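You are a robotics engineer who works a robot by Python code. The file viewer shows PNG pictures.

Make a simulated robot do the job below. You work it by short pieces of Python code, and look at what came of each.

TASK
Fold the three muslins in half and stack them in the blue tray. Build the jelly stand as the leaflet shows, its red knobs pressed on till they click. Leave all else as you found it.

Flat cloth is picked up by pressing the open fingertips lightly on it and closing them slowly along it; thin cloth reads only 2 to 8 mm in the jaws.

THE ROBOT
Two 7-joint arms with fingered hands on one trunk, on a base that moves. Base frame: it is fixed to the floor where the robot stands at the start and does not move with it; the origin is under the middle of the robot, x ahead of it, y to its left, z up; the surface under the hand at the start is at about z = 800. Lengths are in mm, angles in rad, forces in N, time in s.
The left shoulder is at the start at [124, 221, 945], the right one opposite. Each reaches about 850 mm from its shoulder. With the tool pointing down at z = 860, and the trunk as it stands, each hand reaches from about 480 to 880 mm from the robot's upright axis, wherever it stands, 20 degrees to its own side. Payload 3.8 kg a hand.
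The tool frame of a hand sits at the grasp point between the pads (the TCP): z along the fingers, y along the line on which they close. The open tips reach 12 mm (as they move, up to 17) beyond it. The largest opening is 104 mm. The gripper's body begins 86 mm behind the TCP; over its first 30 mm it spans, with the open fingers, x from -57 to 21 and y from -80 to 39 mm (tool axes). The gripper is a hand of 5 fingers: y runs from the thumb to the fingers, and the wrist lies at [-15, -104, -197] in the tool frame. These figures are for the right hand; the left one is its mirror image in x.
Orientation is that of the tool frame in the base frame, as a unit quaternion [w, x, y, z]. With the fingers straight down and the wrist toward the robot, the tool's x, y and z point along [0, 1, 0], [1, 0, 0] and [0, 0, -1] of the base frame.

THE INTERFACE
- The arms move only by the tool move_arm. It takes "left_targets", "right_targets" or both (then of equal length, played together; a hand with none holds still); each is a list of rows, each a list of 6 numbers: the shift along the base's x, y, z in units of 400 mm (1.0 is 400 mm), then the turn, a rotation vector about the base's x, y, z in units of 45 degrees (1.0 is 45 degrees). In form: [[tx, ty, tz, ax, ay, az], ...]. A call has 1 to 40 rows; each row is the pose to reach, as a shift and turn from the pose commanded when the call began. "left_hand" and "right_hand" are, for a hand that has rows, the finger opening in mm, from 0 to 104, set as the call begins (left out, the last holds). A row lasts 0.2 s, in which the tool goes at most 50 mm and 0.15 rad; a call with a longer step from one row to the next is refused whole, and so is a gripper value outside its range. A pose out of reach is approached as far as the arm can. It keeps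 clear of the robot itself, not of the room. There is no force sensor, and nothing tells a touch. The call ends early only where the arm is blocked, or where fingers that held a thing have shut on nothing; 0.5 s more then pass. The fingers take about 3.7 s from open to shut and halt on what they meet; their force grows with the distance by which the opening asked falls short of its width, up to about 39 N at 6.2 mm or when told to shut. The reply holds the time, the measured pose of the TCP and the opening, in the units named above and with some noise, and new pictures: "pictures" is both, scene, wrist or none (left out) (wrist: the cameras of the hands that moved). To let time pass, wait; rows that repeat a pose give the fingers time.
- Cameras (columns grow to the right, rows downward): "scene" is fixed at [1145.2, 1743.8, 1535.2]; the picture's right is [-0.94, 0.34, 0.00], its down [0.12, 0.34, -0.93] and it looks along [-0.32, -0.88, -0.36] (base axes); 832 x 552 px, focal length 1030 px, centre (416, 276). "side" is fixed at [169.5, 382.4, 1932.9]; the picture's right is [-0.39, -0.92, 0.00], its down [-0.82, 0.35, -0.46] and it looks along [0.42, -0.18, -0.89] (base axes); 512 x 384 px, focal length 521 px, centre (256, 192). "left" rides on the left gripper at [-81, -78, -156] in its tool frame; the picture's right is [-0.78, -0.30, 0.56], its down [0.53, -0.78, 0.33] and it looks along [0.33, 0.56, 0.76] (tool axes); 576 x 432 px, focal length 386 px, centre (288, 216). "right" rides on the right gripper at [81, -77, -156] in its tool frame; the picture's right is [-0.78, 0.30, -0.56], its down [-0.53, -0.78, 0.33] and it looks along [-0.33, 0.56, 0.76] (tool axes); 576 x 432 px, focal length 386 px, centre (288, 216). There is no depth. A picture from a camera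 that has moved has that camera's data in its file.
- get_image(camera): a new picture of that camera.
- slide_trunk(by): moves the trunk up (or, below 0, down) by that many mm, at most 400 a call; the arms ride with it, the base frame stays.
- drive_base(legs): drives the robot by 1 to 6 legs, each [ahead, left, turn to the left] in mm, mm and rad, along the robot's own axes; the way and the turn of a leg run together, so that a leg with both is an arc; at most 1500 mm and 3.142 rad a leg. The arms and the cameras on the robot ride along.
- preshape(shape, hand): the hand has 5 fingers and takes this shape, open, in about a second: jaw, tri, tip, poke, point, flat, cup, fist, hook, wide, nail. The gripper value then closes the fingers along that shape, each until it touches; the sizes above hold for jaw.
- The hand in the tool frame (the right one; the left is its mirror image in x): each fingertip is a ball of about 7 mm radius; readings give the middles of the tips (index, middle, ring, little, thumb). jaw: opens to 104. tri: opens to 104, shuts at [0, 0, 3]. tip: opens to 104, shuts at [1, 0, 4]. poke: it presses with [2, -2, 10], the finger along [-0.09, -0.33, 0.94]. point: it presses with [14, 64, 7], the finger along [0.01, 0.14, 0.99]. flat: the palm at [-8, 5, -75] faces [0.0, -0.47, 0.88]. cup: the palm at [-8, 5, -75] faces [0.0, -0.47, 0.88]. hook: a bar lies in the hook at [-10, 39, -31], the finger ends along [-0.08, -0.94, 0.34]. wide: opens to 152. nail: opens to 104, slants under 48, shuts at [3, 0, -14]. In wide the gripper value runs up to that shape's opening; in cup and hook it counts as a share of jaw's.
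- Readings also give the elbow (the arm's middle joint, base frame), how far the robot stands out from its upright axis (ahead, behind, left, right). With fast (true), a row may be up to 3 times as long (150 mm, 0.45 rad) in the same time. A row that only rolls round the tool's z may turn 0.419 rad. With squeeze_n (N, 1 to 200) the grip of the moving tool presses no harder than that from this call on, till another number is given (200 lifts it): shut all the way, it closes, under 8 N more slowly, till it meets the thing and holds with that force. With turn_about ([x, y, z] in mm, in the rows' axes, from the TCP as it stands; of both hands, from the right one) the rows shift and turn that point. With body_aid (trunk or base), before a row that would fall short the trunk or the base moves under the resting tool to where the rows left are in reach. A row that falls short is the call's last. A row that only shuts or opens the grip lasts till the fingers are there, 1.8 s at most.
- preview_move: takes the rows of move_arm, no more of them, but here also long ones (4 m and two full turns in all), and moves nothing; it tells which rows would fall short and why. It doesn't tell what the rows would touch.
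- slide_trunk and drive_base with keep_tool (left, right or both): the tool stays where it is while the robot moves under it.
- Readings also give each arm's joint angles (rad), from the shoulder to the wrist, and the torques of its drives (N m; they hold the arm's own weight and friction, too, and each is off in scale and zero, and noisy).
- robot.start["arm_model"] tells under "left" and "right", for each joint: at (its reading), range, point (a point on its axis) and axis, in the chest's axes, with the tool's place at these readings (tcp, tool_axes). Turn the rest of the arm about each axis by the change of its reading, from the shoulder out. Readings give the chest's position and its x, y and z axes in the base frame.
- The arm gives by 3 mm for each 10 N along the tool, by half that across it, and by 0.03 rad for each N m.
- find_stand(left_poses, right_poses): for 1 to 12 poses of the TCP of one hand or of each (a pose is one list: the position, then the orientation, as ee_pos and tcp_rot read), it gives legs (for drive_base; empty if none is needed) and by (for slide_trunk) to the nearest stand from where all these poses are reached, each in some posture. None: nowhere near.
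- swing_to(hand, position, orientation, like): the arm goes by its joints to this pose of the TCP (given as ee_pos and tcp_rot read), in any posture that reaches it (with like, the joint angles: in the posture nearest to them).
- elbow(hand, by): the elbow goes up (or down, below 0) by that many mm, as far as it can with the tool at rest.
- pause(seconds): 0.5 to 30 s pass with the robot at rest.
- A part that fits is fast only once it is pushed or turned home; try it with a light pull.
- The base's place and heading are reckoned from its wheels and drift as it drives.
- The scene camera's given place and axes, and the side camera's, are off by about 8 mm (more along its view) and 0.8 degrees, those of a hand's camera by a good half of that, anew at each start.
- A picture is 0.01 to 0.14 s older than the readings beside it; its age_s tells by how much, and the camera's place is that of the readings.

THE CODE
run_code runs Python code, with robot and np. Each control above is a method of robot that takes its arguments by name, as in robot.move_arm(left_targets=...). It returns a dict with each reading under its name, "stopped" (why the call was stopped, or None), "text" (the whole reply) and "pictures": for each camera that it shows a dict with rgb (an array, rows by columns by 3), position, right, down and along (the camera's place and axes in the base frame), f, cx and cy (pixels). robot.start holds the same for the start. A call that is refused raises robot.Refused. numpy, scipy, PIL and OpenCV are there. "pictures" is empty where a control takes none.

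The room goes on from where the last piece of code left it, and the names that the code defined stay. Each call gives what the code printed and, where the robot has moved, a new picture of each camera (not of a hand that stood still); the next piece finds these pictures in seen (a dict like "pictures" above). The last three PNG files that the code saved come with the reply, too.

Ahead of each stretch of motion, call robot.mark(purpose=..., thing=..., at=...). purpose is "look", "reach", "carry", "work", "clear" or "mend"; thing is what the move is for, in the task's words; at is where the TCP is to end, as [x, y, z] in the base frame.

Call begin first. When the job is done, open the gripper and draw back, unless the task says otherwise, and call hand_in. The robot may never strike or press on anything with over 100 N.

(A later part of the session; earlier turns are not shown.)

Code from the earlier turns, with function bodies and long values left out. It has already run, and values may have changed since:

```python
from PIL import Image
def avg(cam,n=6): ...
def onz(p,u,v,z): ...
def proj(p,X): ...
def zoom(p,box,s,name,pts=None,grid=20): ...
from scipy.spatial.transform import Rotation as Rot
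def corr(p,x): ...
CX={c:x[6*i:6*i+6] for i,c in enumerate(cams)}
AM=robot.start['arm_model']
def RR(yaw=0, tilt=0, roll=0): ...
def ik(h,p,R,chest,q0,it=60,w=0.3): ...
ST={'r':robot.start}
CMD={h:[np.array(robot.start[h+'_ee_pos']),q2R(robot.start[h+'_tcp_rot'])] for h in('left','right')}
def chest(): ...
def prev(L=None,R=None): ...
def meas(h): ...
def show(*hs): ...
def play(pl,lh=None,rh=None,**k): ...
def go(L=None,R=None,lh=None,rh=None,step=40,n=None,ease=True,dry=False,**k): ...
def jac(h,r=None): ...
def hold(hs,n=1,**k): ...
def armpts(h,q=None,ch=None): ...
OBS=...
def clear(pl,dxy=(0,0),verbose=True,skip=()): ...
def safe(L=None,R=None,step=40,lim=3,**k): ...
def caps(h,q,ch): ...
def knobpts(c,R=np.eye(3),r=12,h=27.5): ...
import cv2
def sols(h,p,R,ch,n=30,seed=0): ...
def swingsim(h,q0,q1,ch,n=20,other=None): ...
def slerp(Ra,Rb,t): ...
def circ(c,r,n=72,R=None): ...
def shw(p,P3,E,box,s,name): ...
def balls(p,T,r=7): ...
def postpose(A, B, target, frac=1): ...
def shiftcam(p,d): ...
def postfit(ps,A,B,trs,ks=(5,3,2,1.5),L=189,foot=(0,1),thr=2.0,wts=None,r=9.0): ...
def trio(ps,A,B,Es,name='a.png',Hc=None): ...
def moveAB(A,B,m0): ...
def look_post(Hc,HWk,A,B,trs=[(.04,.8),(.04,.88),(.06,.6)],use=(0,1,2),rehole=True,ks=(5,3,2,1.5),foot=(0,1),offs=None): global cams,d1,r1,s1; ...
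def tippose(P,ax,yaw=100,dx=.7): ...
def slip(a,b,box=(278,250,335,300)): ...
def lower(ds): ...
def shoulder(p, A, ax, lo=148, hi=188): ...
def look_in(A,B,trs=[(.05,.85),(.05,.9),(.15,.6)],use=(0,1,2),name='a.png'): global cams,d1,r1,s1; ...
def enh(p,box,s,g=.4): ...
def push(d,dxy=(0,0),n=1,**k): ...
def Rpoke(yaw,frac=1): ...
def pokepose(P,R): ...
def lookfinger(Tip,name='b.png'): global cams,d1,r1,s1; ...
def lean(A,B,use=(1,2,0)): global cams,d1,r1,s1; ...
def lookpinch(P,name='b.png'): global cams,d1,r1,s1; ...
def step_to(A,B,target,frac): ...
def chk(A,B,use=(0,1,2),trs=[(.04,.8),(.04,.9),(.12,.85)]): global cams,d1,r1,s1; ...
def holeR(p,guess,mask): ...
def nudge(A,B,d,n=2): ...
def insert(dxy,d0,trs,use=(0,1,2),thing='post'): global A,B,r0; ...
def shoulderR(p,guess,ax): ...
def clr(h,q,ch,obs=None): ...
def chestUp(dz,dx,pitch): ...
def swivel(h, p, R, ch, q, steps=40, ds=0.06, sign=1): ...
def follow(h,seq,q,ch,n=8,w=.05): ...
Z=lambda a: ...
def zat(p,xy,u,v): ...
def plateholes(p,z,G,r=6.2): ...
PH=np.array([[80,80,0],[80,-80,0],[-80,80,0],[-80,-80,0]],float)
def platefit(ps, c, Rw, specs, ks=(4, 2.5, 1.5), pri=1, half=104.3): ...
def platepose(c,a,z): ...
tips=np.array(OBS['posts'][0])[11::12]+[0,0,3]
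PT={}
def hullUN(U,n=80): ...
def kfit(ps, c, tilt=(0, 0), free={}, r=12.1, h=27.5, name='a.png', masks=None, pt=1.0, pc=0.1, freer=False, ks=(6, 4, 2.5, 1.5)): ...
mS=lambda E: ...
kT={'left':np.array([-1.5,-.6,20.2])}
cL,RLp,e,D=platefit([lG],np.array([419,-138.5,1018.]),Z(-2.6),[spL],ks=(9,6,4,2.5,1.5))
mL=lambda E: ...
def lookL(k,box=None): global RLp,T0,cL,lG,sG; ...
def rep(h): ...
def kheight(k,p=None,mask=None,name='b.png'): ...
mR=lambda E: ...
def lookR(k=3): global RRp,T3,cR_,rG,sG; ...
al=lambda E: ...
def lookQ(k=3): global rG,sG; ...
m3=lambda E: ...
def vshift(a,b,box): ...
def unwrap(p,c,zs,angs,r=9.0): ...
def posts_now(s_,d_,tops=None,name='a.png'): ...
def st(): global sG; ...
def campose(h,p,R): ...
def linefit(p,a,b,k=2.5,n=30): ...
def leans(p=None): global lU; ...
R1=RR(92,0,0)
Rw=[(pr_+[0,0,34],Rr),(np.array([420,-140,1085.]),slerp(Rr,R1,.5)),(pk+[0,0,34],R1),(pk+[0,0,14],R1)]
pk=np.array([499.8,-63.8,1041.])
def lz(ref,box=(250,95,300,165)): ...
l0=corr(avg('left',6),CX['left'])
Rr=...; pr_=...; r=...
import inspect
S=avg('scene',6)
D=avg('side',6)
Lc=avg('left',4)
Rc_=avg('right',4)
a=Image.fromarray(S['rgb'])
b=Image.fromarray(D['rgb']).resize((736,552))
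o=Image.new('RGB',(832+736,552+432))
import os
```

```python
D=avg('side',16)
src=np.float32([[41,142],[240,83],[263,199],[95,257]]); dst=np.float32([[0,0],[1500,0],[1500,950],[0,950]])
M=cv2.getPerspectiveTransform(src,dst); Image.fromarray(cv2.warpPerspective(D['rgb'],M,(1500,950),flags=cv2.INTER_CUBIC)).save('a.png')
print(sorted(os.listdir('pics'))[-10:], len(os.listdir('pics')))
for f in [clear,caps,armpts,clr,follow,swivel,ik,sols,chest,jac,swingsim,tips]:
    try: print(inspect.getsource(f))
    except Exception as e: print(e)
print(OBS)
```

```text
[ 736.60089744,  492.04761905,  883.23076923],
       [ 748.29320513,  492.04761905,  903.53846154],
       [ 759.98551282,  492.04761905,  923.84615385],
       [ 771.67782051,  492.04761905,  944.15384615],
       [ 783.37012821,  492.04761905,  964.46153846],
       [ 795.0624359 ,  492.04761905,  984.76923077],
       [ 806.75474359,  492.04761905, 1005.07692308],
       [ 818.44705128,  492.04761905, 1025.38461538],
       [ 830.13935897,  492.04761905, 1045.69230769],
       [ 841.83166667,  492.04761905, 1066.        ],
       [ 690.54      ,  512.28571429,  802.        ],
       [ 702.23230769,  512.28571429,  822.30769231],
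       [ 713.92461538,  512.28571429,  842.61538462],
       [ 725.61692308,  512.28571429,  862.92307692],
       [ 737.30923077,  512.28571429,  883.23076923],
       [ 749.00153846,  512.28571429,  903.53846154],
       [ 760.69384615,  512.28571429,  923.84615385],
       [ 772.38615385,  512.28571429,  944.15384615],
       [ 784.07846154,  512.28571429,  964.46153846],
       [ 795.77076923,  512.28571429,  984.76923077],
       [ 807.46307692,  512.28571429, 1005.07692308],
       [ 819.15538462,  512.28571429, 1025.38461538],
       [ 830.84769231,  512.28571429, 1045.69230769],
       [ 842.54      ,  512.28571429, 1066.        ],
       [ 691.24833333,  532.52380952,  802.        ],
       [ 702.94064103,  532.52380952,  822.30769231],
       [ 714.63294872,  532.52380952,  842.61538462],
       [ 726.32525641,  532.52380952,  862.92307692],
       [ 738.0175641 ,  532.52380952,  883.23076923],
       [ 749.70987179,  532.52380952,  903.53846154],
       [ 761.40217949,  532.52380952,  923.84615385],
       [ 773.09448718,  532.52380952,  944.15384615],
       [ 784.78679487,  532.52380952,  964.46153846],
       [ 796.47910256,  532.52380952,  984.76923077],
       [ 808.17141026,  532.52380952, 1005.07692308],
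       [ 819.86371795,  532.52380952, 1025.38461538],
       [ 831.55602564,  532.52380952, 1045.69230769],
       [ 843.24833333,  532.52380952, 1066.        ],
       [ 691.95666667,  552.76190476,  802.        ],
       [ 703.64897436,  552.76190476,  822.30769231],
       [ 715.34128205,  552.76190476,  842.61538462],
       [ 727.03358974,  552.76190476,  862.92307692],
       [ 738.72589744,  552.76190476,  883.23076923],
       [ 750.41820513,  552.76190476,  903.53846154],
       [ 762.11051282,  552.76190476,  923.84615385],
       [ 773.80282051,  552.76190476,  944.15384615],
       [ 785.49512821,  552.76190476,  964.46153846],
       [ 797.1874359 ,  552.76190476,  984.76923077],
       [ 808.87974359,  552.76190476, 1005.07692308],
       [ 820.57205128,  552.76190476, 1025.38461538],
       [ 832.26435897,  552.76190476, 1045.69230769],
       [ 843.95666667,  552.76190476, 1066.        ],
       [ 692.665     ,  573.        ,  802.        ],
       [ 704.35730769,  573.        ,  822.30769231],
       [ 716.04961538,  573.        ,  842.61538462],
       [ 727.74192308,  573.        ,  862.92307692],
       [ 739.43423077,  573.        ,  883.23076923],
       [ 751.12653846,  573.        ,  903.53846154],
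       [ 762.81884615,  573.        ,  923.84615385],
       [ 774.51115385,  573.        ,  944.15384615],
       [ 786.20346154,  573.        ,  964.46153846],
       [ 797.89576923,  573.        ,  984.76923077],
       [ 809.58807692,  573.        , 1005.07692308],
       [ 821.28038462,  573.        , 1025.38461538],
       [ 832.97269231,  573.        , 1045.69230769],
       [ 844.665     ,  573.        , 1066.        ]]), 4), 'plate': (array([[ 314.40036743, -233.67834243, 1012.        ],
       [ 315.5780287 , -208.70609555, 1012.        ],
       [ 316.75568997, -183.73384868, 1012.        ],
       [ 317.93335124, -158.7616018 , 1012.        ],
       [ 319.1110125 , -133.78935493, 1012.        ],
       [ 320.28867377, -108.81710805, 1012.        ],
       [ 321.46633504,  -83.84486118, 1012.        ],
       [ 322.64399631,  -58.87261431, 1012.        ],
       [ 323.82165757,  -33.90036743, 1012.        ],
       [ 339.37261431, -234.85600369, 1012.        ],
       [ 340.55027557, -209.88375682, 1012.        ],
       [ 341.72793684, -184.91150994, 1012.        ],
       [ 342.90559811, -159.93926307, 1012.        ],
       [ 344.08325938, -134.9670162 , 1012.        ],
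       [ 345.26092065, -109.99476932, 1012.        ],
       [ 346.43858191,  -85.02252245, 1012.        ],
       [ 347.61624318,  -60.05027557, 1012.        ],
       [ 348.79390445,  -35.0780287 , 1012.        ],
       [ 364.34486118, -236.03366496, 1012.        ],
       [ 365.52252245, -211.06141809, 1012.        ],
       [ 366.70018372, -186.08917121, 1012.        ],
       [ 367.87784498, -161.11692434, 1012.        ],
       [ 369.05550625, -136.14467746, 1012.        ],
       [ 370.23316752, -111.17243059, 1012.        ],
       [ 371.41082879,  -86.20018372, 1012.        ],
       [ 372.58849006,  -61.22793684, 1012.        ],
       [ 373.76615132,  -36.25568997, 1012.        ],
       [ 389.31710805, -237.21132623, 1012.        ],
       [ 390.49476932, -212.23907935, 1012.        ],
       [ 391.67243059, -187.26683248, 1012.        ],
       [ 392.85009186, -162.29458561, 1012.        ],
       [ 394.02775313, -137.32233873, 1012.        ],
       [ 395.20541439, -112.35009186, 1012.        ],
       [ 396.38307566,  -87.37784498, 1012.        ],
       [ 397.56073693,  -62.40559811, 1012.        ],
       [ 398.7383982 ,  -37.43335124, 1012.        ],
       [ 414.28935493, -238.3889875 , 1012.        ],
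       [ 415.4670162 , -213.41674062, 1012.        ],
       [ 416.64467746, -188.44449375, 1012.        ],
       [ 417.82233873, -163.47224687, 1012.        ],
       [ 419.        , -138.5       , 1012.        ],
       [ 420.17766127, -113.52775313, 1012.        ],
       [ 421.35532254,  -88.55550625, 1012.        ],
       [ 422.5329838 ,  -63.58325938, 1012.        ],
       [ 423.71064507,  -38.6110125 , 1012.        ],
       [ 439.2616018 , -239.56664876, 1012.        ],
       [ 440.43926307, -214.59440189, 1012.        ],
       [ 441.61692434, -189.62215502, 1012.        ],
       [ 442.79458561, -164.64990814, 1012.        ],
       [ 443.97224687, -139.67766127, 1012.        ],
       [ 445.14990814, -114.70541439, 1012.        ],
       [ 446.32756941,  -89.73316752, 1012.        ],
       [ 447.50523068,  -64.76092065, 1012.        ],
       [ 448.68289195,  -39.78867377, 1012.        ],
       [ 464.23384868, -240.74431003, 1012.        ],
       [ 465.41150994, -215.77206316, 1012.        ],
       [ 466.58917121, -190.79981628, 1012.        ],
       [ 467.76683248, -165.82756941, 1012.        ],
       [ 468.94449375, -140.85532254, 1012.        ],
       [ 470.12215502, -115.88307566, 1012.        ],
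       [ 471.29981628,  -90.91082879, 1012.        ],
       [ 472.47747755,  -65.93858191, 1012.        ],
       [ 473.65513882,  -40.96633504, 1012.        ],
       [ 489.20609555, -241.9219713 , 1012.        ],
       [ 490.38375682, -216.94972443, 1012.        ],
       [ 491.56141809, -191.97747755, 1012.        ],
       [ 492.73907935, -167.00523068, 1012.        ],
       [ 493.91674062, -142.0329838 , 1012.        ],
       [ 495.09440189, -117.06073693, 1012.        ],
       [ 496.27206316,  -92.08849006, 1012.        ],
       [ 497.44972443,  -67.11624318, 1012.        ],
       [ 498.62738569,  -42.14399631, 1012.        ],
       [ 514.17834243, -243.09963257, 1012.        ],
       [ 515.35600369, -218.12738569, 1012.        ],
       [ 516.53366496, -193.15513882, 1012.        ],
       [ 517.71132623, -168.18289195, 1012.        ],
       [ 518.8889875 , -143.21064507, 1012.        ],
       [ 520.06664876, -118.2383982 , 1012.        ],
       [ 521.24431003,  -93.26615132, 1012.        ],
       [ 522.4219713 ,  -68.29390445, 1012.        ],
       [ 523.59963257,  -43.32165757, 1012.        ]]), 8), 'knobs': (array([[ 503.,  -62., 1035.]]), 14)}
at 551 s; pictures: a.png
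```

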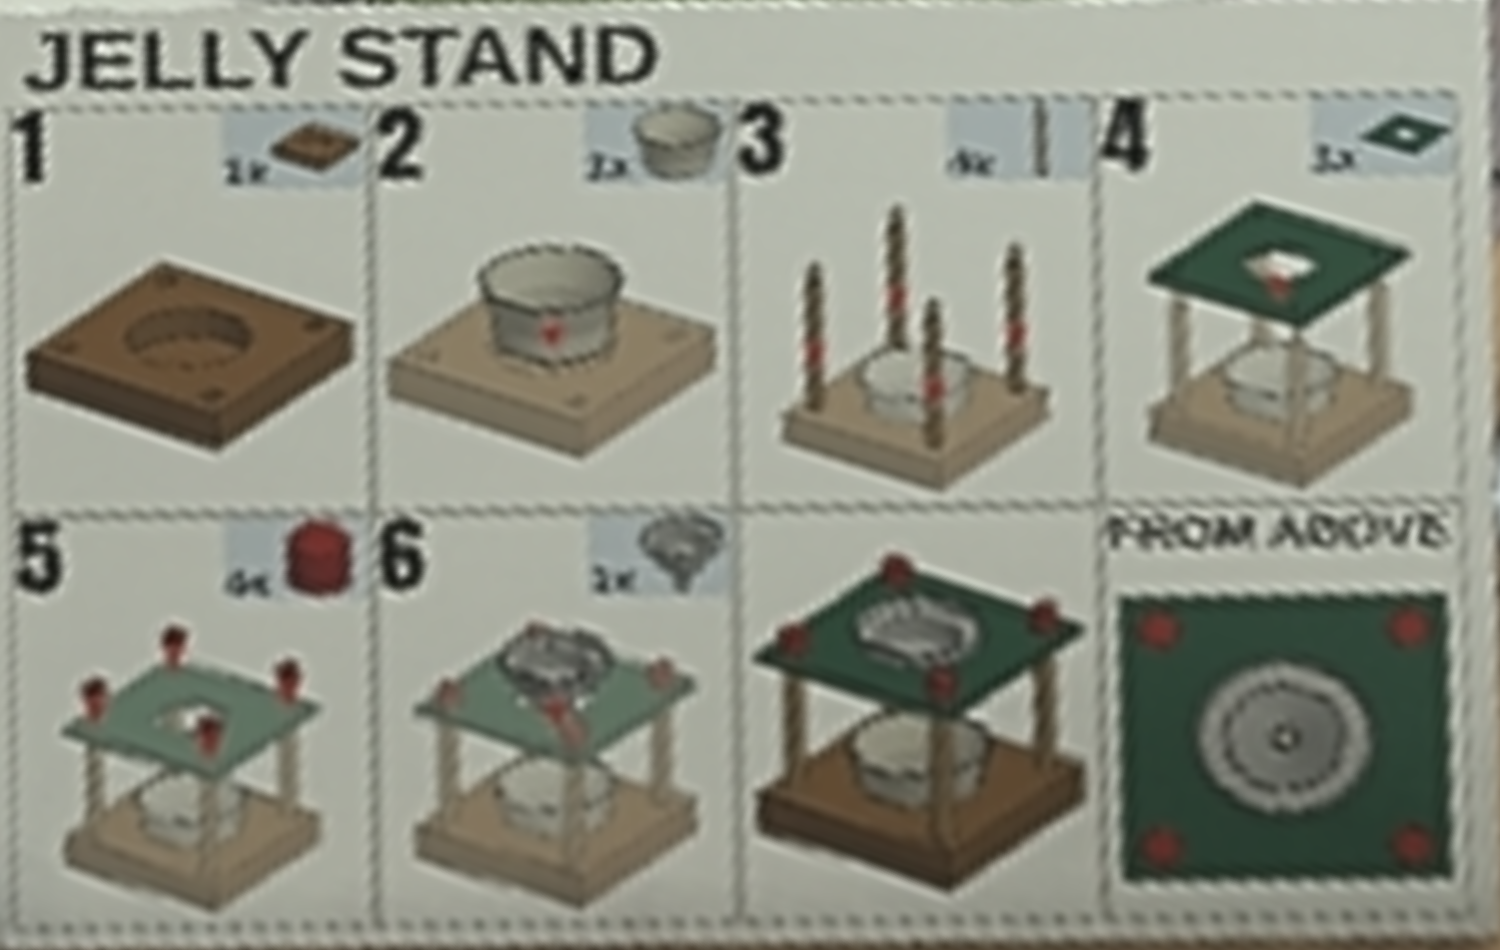

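```python
print(AM['left']['range'],AM['right']['range'])
ch=chest(); qL=np.array(ST['r']['left_joint angles']); qR=np.array(ST['r']['right_joint angles'])
V=lambda *a:np.array(a,float)
print(armpts('left')[0].round(),armpts('right')[0].round())
for yw in (-55,-75,-90):
    print('yaw',yw)
    seq=[tuple(CMD['left']),(V(480,70,1060),RR(yw,15,0)),(V(350,-55,1075),RR(yw,2,2)),(V(346,-62,1035),RR(yw,2,2)),(V(420,-62,1090),RR(yw,2,2)),(V(506,-69,1025),RR(-90,5,0)),(V(420,-100,1090),RR(-90,10,0)),(V(345,-148,1015),RR(-90,15,0)),(V(422,-73,1009),RR(-92,0,0)),(V(422,-73,1060),RR(-92,0,0)),(V(480,150,1180),RR(-80,0,0))]
    follow('left',seq,qL,ch)
    print(prev(L=seq[1:]))
```

```text
[[-1.15192, 2.96706], [-0.40143, 2.56563], [-2.56563, 2.56563], [0.03491, 2.51327], [-2.86234, 2.86234], [-2.00713, 2.00713], [-3.00197, 3.00197]] [[-1.15192, 2.96706], [-0.40143, 2.56563], [-2.56563, 2.56563], [0.03491, 2.51327], [-2.86234, 2.86234], [-2.00713, 2.00713], [-3.00197, 3.00197]]
[[ 116.  173. 1073.]
 [ 116.  243. 1073.]
 [ 149.  292. 1008.]
 [ 252.  399.  865.]
 [ 355.  373.  891.]
 [ 537.  285.  986.]
 [ 535.  230.  984.]] [[ 118. -131. 1073.]
 [ 118. -200. 1073.]
 [ 170. -268. 1092.]
 [ 312. -407. 1147.]
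 [ 393. -343. 1182.]
 [ 519. -168. 1239.]
 [ 518. -135. 1195.]]
yaw -55
[ 480.   70. 1060.] 0.0 [ 1.41  0.81 -0.63  2.23  1.46 -1.39  0.31] 0.29 [ 322.  443. 1014.] (144, 'palm_i', 'plate')
[ 350.  -55. 1075.] 0.0 [ 1.93  0.35 -0.99  2.21  1.49 -1.61  0.9 ] 0.3 [ 394.  320. 1127.] (121, 'palm_i', 'posts')
[ 346.  -62. 1035.] 0.0 [ 1.98  0.4  -1.14  2.29  1.45 -1.46  0.96] 0.23 [ 388.  333. 1135.] (84, 'palm_i', 'posts')
[ 420.  -62. 1090.] 0.0 [ 2.06  0.42 -1.14  2.    1.56 -1.43  0.69] 0.51 [ 381.  337. 1156.] (91, 'palm_i', 'posts')
[ 506.  -69. 1025.] 0.0 [ 1.77  0.37 -1.13  1.63  1.79 -1.3  -0.31] 0.71 [ 398.  326. 1076.] (64, 'palm_i', 'knobs')
[ 420. -100. 1090.] 0.0 [ 1.86  0.35 -1.05  1.83  1.8  -1.25 -0.03] 0.68 [ 397.  321. 1104.] (71, 'palm_o', 'knobs')
[ 345. -148. 1015.] 0.0 [ 1.76  0.33 -1.2   2.12  1.51 -1.01  0.25] 0.4 [ 401.  312. 1070.] (69, 'j7', 'posts')
[ 422.  -73. 1009.] 0.0 [ 1.81  0.41 -1.18  1.9   1.76 -1.29 -0.09] 0.61 [ 395.  334. 1085.] (54, 'palm_o', 'knobs')
[ 422.  -73. 1060.] 0.0 [ 1.9   0.37 -1.13  1.82  1.85 -1.36 -0.08] 0.64 [ 395.  323. 1113.] (60, 'palm_o', 'knobs')
[ 480.  150. 1180.] 0.0 [ 2.05  0.79 -0.95  1.61  2.1  -1.73 -0.29] 0.28 [ 327.  433. 1144.] (110, 'palm_o', 'knobs')
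left hand would fall short: row 3 (row 3: the arm would meet the robot's body; short by 38.0 mm and 0.0 rad; another posture of the arm reaches the last pose; with body_aid the robot looks for a place from which the rows are in reach)
left fingertips at the last pose, as now bent (base frame): [[473.0, 133.0, 1178.0], [491.0, 139.0, 1177.0], [503.0, 159.0, 1247.0], [515.0, 163.0, 1252.0], [477.0, 166.0, 1178.0]]
yaw -75
[ 480.   70. 1060.] 0.0 [ 1.38  0.75 -0.59  2.06  1.71 -1.41 -0.12] 0.46 [ 330.  431. 1003.] (144, 'palm_i', 'plate')
[ 350.  -55. 1075.] 0.0 [ 1.83  0.38 -0.93  2.16  1.61 -1.51  0.49] 0.35 [ 395.  329. 1099.] (120, 'palm_i', 'posts')
[ 346.  -62. 1035.] 0.0 [ 1.83  0.43 -1.06  2.24  1.55 -1.39  0.52] 0.28 [ 392.  341. 1095.] (83, 'palm_i', 'posts')
[ 420.  -62. 1090.] 0.0 [ 1.93  0.4  -1.04  1.93  1.68 -1.41  0.28] 0.59 [ 390.  334. 1122.] (91, 'palm_i', 'posts')
[ 506.  -69. 1025.] 0.0 [ 1.74  0.36 -1.09  1.63  1.76 -1.33 -0.3 ] 0.68 [ 399.  322. 1068.] (64, 'palm_i', 'knobs')
[ 420. -100. 1090.] 0.0 [ 1.83  0.34 -1.03  1.83  1.78 -1.28 -0.02] 0.68 [ 399.  317. 1097.] (71, 'palm_o', 'knobs')
[ 345. -148. 1015.] 0.0 [ 1.73  0.32 -1.18  2.12  1.49 -1.04  0.25] 0.4 [ 402.  309. 1062.] (69, 'j7', 'posts')
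[ 422.  -73. 1009.] 0.0 [ 1.79  0.4  -1.16  1.9   1.75 -1.31 -0.08] 0.61 [ 396.  332. 1080.] (54, 'palm_o', 'knobs')
[ 422.  -73. 1060.] 0.0 [ 1.88  0.36 -1.11  1.82  1.83 -1.38 -0.08] 0.63 [ 396.  322. 1109.] (60, 'palm_o', 'knobs')
[ 480.  150. 1180.] 0.0 [ 2.04  0.78 -0.94  1.61  2.09 -1.73 -0.28] 0.27 [ 329.  433. 1142.] (110, 'palm_o', 'knobs')
every row is in reach
left fingertips at the last pose, as now bent (base frame): [[473.0, 133.0, 1178.0], [491.0, 139.0, 1177.0], [503.0, 159.0, 1247.0], [515.0, 163.0, 1252.0], [477.0, 166.0, 1178.0]]
yaw -90
[ 480.   70. 1060.] 0.0 [ 1.39  0.67 -0.59  1.91  1.87 -1.51 -0.39] 0.5 [ 345.  411. 1000.] (144, 'palm_i', 'plate')
[ 350.  -55. 1075.] 0.0 [ 1.78  0.37 -0.91  2.09  1.73 -1.48  0.19] 0.42 [ 397.  327. 1085.] (120, 'palm_i', 'posts')
[ 346.  -62. 1035.] 0.0 [ 1.76  0.41 -1.02  2.17  1.68 -1.37  0.2 ] 0.35 [ 393.  338. 1076.] (83, 'palm_i', 'posts')
[ 420.  -62. 1090.] 0.0 [ 1.87  0.37 -1.    1.84  1.8  -1.44 -0.03] 0.57 [ 396.  325. 1107.] (90, 'palm_i', 'posts')
[ 506.  -69. 1025.] 0.0 [ 1.74  0.36 -1.09  1.63  1.75 -1.33 -0.3 ] 0.68 [ 399.  322. 1068.] (64, 'palm_i', 'knobs')
[ 420. -100. 1090.] 0.0 [ 1.83  0.34 -1.02  1.83  1.78 -1.28 -0.02] 0.68 [ 399.  317. 1096.] (71, 'palm_o', 'knobs')
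[ 345. -148. 1015.] 0.0 [ 1.72  0.32 -1.18  2.12  1.49 -1.04  0.25] 0.4 [ 402.  309. 1062.] (69, 'j7', 'posts')
[ 422.  -73. 1009.] 0.0 [ 1.78  0.4  -1.16  1.9   1.74 -1.31 -0.08] 0.61 [ 396.  332. 1080.] (54, 'palm_o', 'knobs')
[ 422.  -73. 1060.] 0.0 [ 1.88  0.36 -1.11  1.82  1.83 -1.38 -0.08] 0.63 [ 396.  322. 1109.] (60, 'palm_o', 'knobs')
[ 480.  150. 1180.] 0.0 [ 2.04  0.78 -0.94  1.61  2.09 -1.73 -0.28] 0.27 [ 329.  433. 1142.] (110, 'palm_o', 'knobs')
every row is in reach
left fingertips at the last pose, as now bent (base frame): [[473.0, 133.0, 1178.0], [491.0, 139.0, 1177.0], [503.0, 159.0, 1247.0], [515.0, 163.0, 1252.0], [477.0, 166.0, 1178.0]]
at 551 s; pictures: scene, side
```

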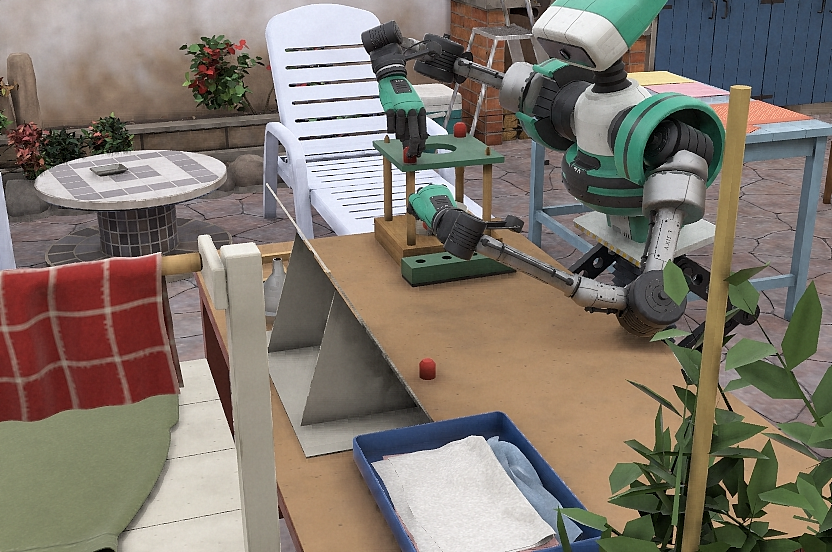

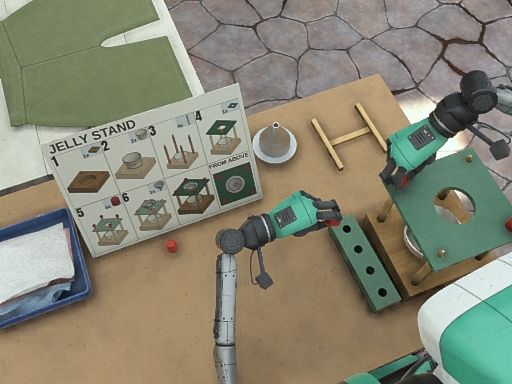

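```python
OBS['knobs']=(np.array([[503,-64,1030.],[337,-220,1030.]]),14)
robot.mark(purpose='mend',thing='jelly stand top plate (hold it down)',at=[495,-128,1038])
r=play({'right':[(V(499.8,-63.8,1041),RR(92,0,0))]*3},rh=42)
show('right')
Lw=[(V(490,85,1010),RR(-90,30,0)),(V(430,30,1080),RR(-86,10,1)),(V(346,-61,1060),RR(-85,2,2))]
Rw=[(V(499.8,-65,1068),RR(92,0,0)),(V(497,-95,1074),RR(91,6,0)),(V(495,-130,1062),RR(90,12,0))]
print(safe(Lw,Rw,step=35))
```

```text
right [ 499.7  -63.3 1041.1] ypr [92.2  0.1 -0. ] gap 37.8 dev [-0.1  0.5  0.1] q [2.164, 0.89, -1.536, 1.791, 2.264, -1.309, -0.663] tq [11.93, -0.17, 7.3, -1.59, 0.37, 0.59, -0.17] elbow [310.9, -407.0, 1148.0]
base [39.7, 20.1, 0.001] chest [77.8, 21.5, 1081.9] t 552.0
clear {'LR': (79, 'palm_o', 'palm_i', 9)} ikerr {'left': np.float64(0.0), 'right': np.float64(0.0)} {'left': array([ 1.77,  0.37, -0.95,  2.15,  1.65, -1.46,  0.31]), 'right': array([ 1.94,  1.13, -1.27,  1.81,  2.35, -1.36, -0.78])}
True
at 552 s; pictures: scene, right, side
```

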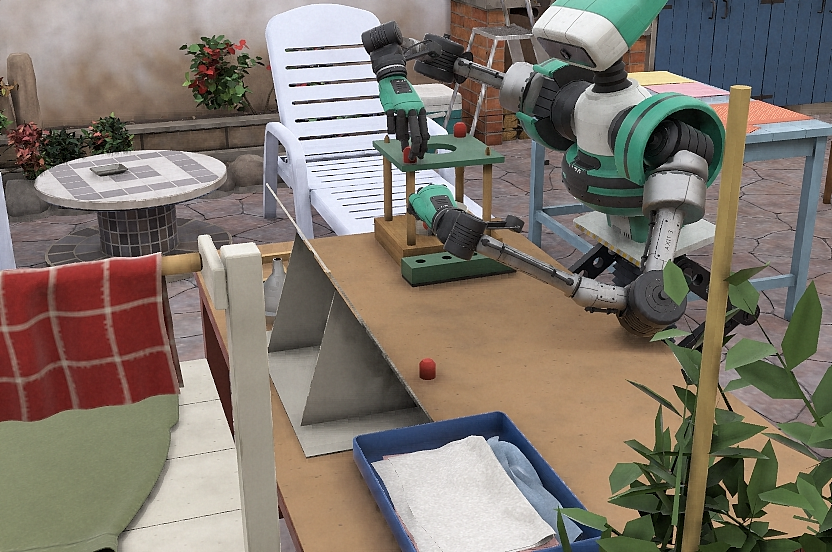

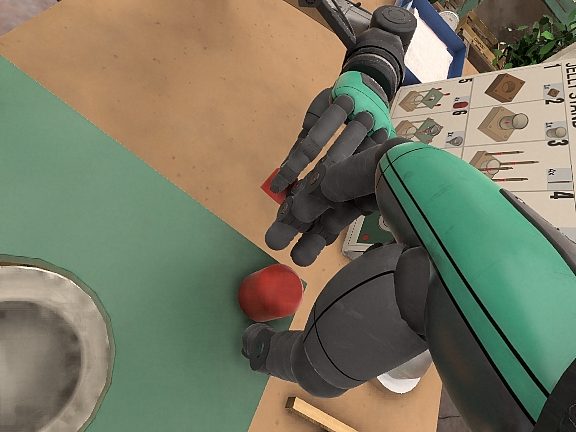

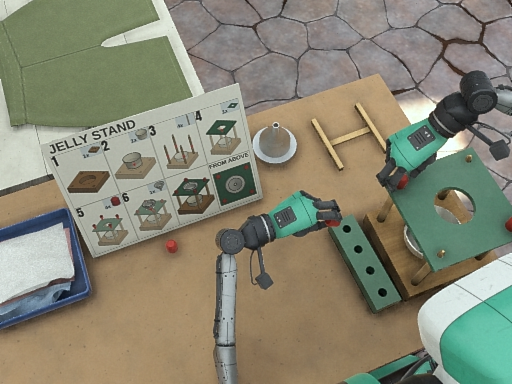

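```python
robot.mark(purpose='carry',thing='red knob',at=[346,-61,1060])
r=go(Lw,Rw,step=35); show()
lG=corr(avg('left',5),CX['left']); sG=corr(avg('scene',6),CX['scene']); rG=corr(avg('right',4),CX['right']); dG=corr(avg('side',4),CX['side'])
print(cL,Rot.from_matrix(RLp).as_euler('xyz',degrees=True))
def plateoutline(c,R):
    C=np.array([[104.3,104.3,0],[104.3,-104.3,0],[-104.3,-104.3,0],[-104.3,104.3,0],[104.3,104.3,0]])
    return [np.vstack([np.linspace(C[i],C[i+1],20) for i in range(4)])@R.T+c,circ([0,0,0],40.5,60)@R.T+c]+[circ(h,6.3,20)@R.T+c for h in PH]
pm,Rm=meas('left'); K=pm+Rm@kT['left']
shw(lG,plateoutline(cL,RLp)+[circ(K,12.6,36)],None,(0,0,576,432),2.4,'a.png');
```

```text
left [ 345.   -60.9 1061.2] ypr [-84.9   2.4   2.1] gap 16.8 dev [-1.   0.1  1.2] q [1.74, 0.342, -0.909, 2.152, 1.627, -1.494, 0.318] tq [9.31, -0.08, 10.61, -1.13, -0.29, 0.53, -0.02] elbow [399.1, 320.1, 1071.9]
right [ 494.6 -130.5 1062.2] ypr [89.8 12.  -0.1] gap 42.0 dev [-0.4 -0.5  0.2] q [2.1, 1.148, -1.456, 1.815, 2.417, -1.319, -0.822] tq [10.61, -1.92, 7.2, -1.41, 0.61, 0.53, -0.19] elbow [258.0, -453.0, 1117.9]
base [39.7, 20.1, 0.001] chest [78.3, 21.4, 1080.7] t 555.0
[ 424.08354324 -143.76674154 1011.27763057] [ 0.10681881 -0.02267406 -2.77861627]
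at 555 s; pictures: scene, right, left, side, a.png
```

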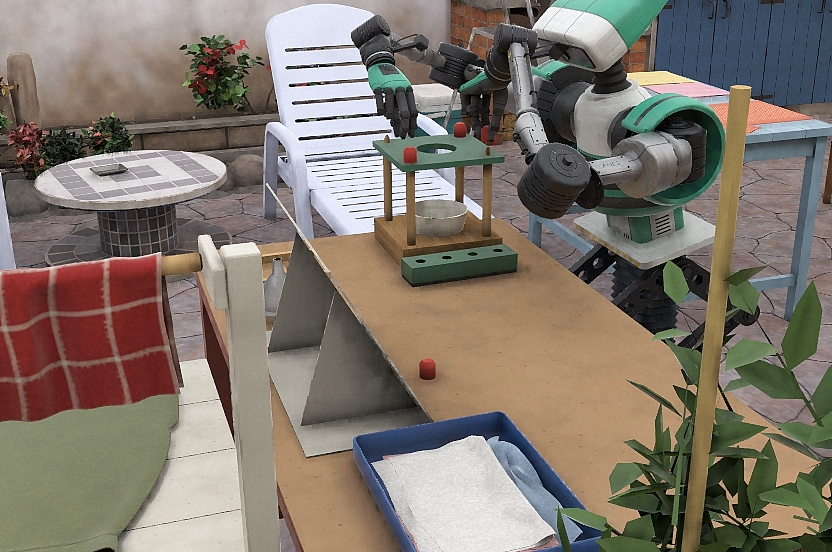

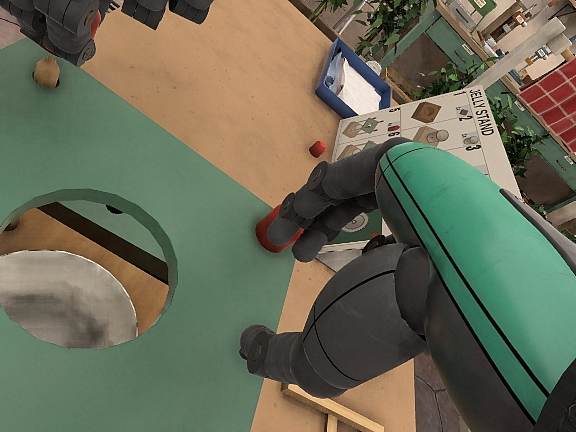

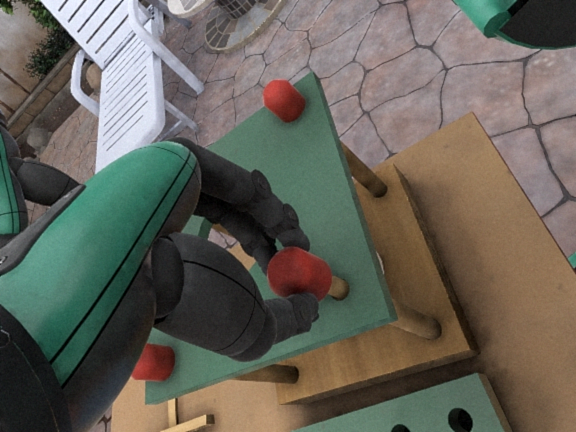

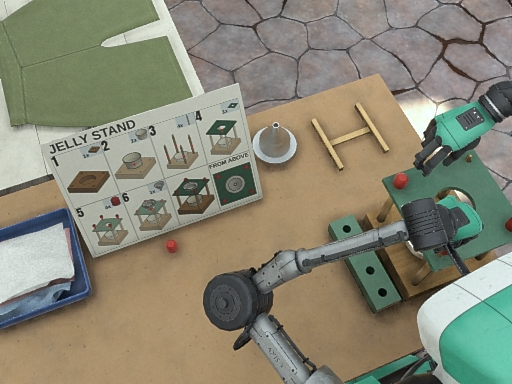

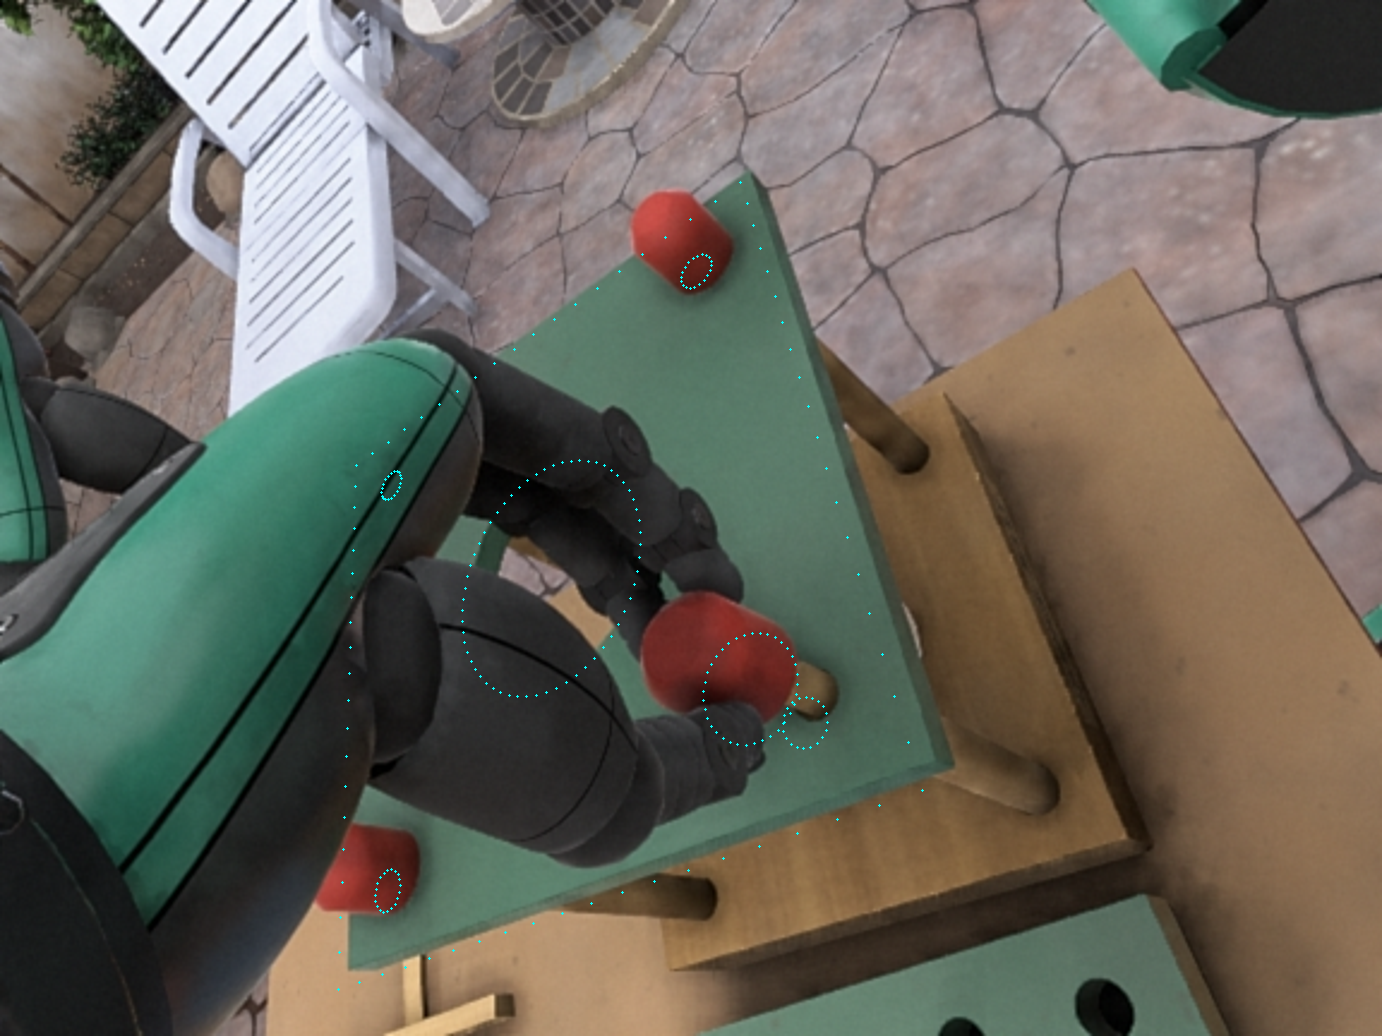

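```python
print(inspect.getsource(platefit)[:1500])
zoom(lG,(250,220,420,350),8,'b.png',grid=10)
cor=[onz(lG,745/2.4,176/2.4,1011.3),onz(lG,936/2.4,760/2.4,1011.3),onz(lG,350/2.4,948/2.4,1011.3)]; print(np.round(cor,1))
c0=(cor[0]+cor[2])/2; yw=np.degrees(np.arctan2(*(cor[2]-cor[1])[1::-1])); print(c0,yw)
spL2=[('e',[-104.3,-100,0],[-104.3,100,0]),('e',[-100,104.3,0],[100,104.3,0]),('e',[-100,-104.3,0],[-88,-104.3,0]),('e',[-45,-104.3,0],[10,-104.3,0]),('e',[104.3,100,0],[104.3,88,0]),('e',[-104.3,-100,-12],[-104.3,100,-12]),('e',[-100,104.3,-12],[100,104.3,-12])]
cL,RLp,e,Dd=platefit([lG],c0,Z(yw),[spL2],ks=(3,2.5,1.5,1.5)); print(cL.round(1),Rot.from_matrix(RLp).as_euler('xyz',degrees=True).round(2),e)
shw(lG,plateoutline(cL,RLp),np.vstack([d[1] for d in Dd]),(100,40,440,420),3,'a.png');
```

```text
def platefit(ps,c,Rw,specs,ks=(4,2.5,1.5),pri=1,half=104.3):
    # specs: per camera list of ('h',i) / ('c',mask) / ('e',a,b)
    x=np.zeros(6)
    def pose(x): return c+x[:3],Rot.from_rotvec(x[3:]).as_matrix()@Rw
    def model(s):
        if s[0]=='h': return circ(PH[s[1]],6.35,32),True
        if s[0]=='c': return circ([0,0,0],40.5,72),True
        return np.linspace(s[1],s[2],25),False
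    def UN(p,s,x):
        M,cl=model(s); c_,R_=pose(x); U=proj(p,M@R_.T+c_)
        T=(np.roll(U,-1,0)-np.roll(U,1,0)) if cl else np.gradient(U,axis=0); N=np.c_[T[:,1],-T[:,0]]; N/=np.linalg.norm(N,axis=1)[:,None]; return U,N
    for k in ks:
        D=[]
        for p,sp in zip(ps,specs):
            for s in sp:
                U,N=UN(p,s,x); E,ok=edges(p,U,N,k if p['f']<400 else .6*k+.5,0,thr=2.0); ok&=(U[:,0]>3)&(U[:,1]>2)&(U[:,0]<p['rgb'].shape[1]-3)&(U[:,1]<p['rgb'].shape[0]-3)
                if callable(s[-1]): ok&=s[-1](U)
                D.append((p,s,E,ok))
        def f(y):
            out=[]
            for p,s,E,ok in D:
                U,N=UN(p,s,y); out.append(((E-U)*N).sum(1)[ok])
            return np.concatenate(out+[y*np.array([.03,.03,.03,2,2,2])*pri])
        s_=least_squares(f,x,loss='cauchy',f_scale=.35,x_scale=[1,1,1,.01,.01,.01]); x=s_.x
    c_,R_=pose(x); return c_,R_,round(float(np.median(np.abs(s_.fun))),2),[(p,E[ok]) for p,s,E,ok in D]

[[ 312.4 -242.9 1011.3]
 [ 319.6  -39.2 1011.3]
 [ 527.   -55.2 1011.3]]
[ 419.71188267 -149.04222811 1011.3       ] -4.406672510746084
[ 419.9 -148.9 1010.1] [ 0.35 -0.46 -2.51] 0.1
at 555 s; pictures: b.png, a.png
```

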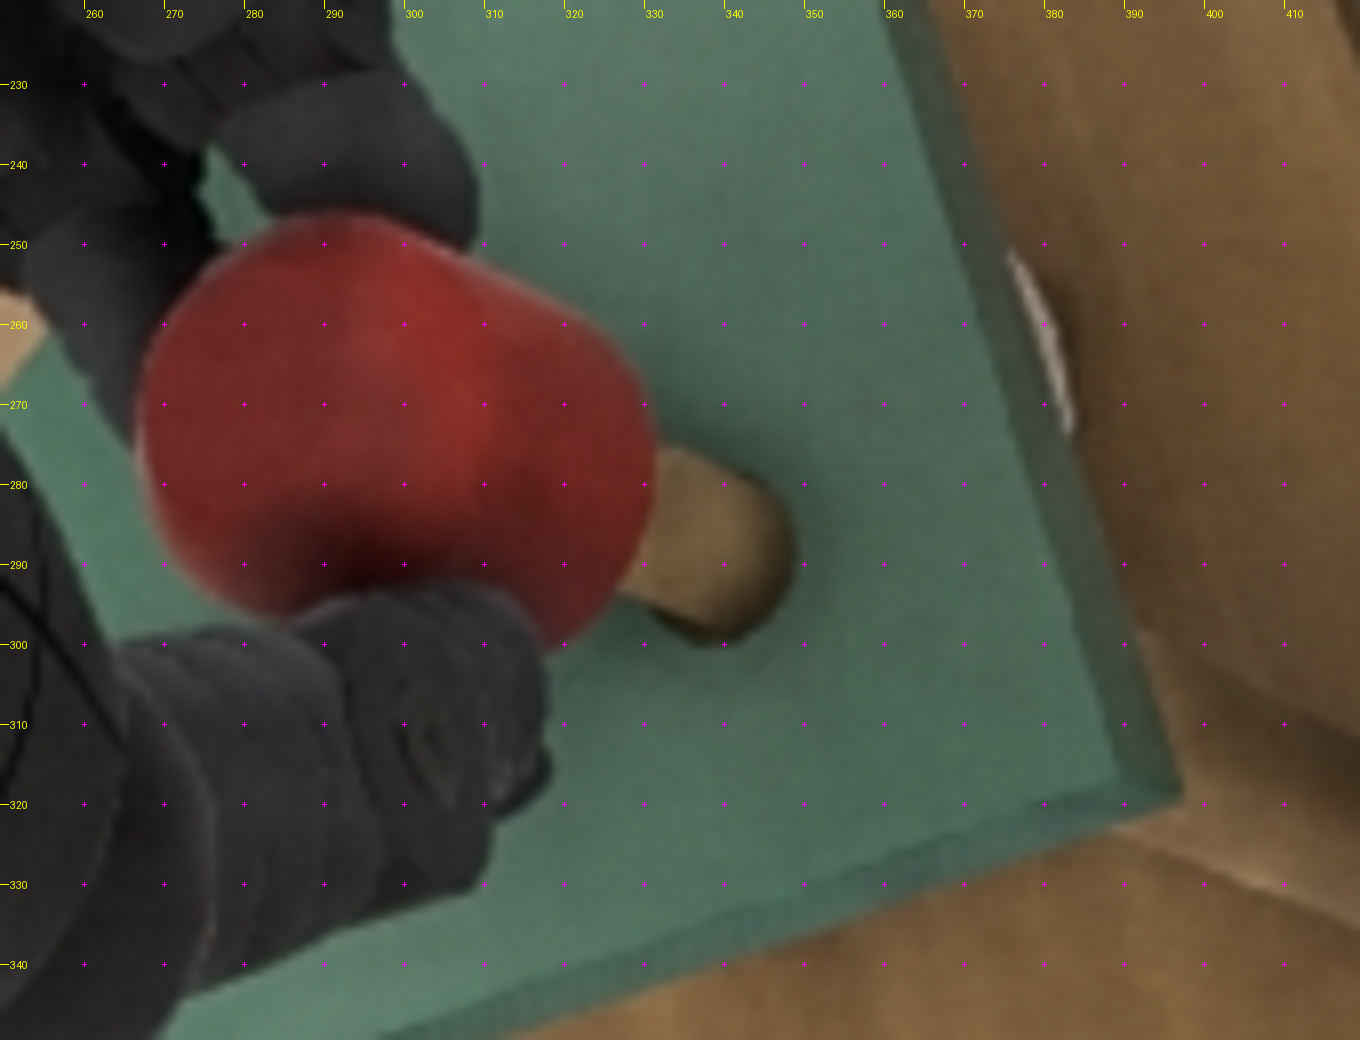

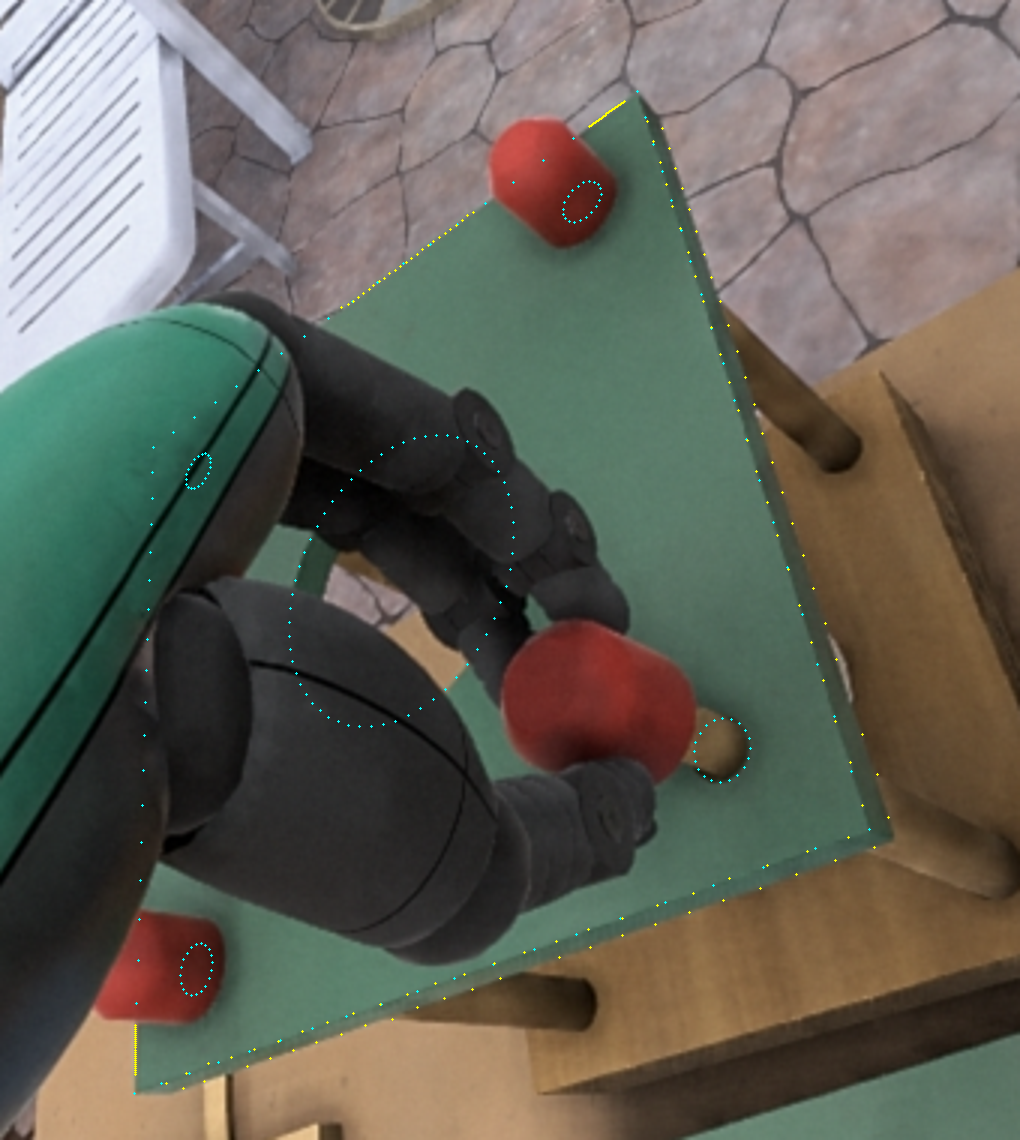

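```python
T0=cL+RLp@PH[2]; print('tenon',T0.round(1),'K',K.round(1))
mk2=lambda E: ~((E[:,1]>290)&(E[:,0]>283)&(E[:,0]<320))&~((E[:,1]<254)&(E[:,0]>281)&(E[:,0]<310))
x,e=kfit([lG],K+[0,-1.5,0],r=12.6,h=27.6,masks=[mk2],pc=.15,pt=1.0); print(x.round(3),e)
u,v=proj(sG,np.r_[PT[2][:2],1035]); zoom(sG,(int(u)-22,int(v)-34,int(u)+22,int(v)+20),14,'b.png',grid=0)
```

```text
tenon [ 343.4  -65.4 1009.9] K [ 345.6  -62.  1038.8]
[ 344.279  -64.977 1039.465    0.031    0.001   12.601   27.6  ] 0.09
at 555 s; pictures: a.png, b.png
```

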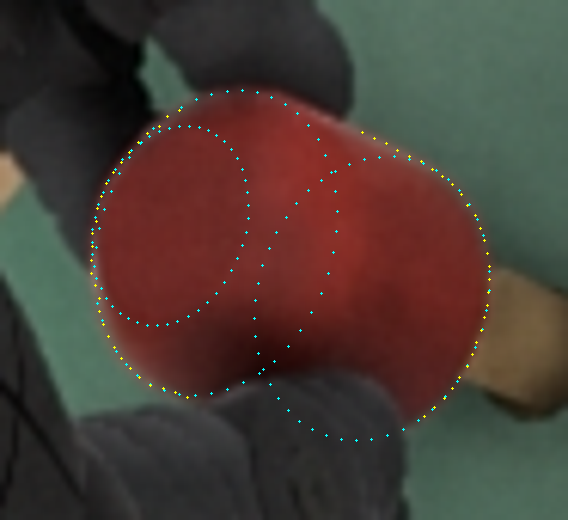

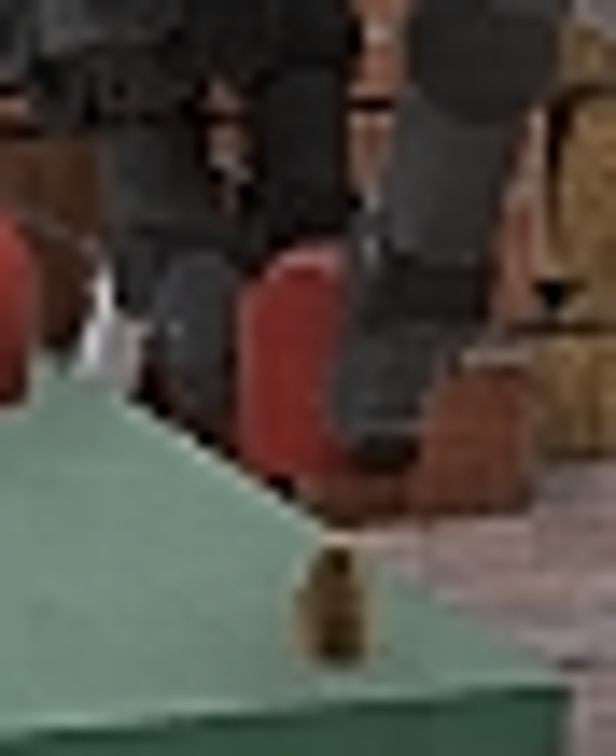

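```python
pm,Rm=meas('left'); kT['left']=Rm.T@(x[:3]-pm); print(kT)
pc_,Rc=CMD['left']; dR=Rot.from_rotvec([0,-0.028,0]).as_matrix(); Rk=dR@Rc
bias=pm-pc_
def Lk(h): return (np.r_[T0[:2],T0[2]+h]-(dR@Rm)@kT['left']-bias*[1,1,.5],Rk)
r0=ST['r']
robot.mark(purpose='carry',thing='red knob',at=list(Lk(3)[0]))
r=go([Lk(19),Lk(3.5)],[(V(495,-130,1050),RR(90,12,0)),(V(495,-130,1037),RR(90,12,0))],n=6,rh=0); rep('left'); rep('right')
sG=corr(avg('scene',6),CX['scene']); u,v=proj(sG,np.r_[PT[2][:2],1035]); zoom(sG,(int(u)-110,int(v)-44,int(u)+22,int(v)+30),10,'b.png',grid=0)
```

```text
{'left': array([-1.87261238,  3.0876845 , 21.82941885]), 'right': array([ 0.2, -0.5, 21.6])}
None left [ 343.9  -62.  1034.8] dev [-0.7 -0.5  0.2] gap 16.8 F [-0.3 -0.5 -0.3] [[-8.8, 16.7, 2.7], [9.1, 13.9, 4.7], [-0.1, -15.3, 2.9]]
None right [ 495.2 -130.5 1036.5] dev [ 0.2 -0.5 -0.5] gap 0.0 F [ 0.1  1.  -0.6] [[8.4, 4.6, 5.1], [-8.2, 6.4, 4.3], [0.2, -10.2, 3.8]]
at 557 s; pictures: scene, right, left, side, b.png
```

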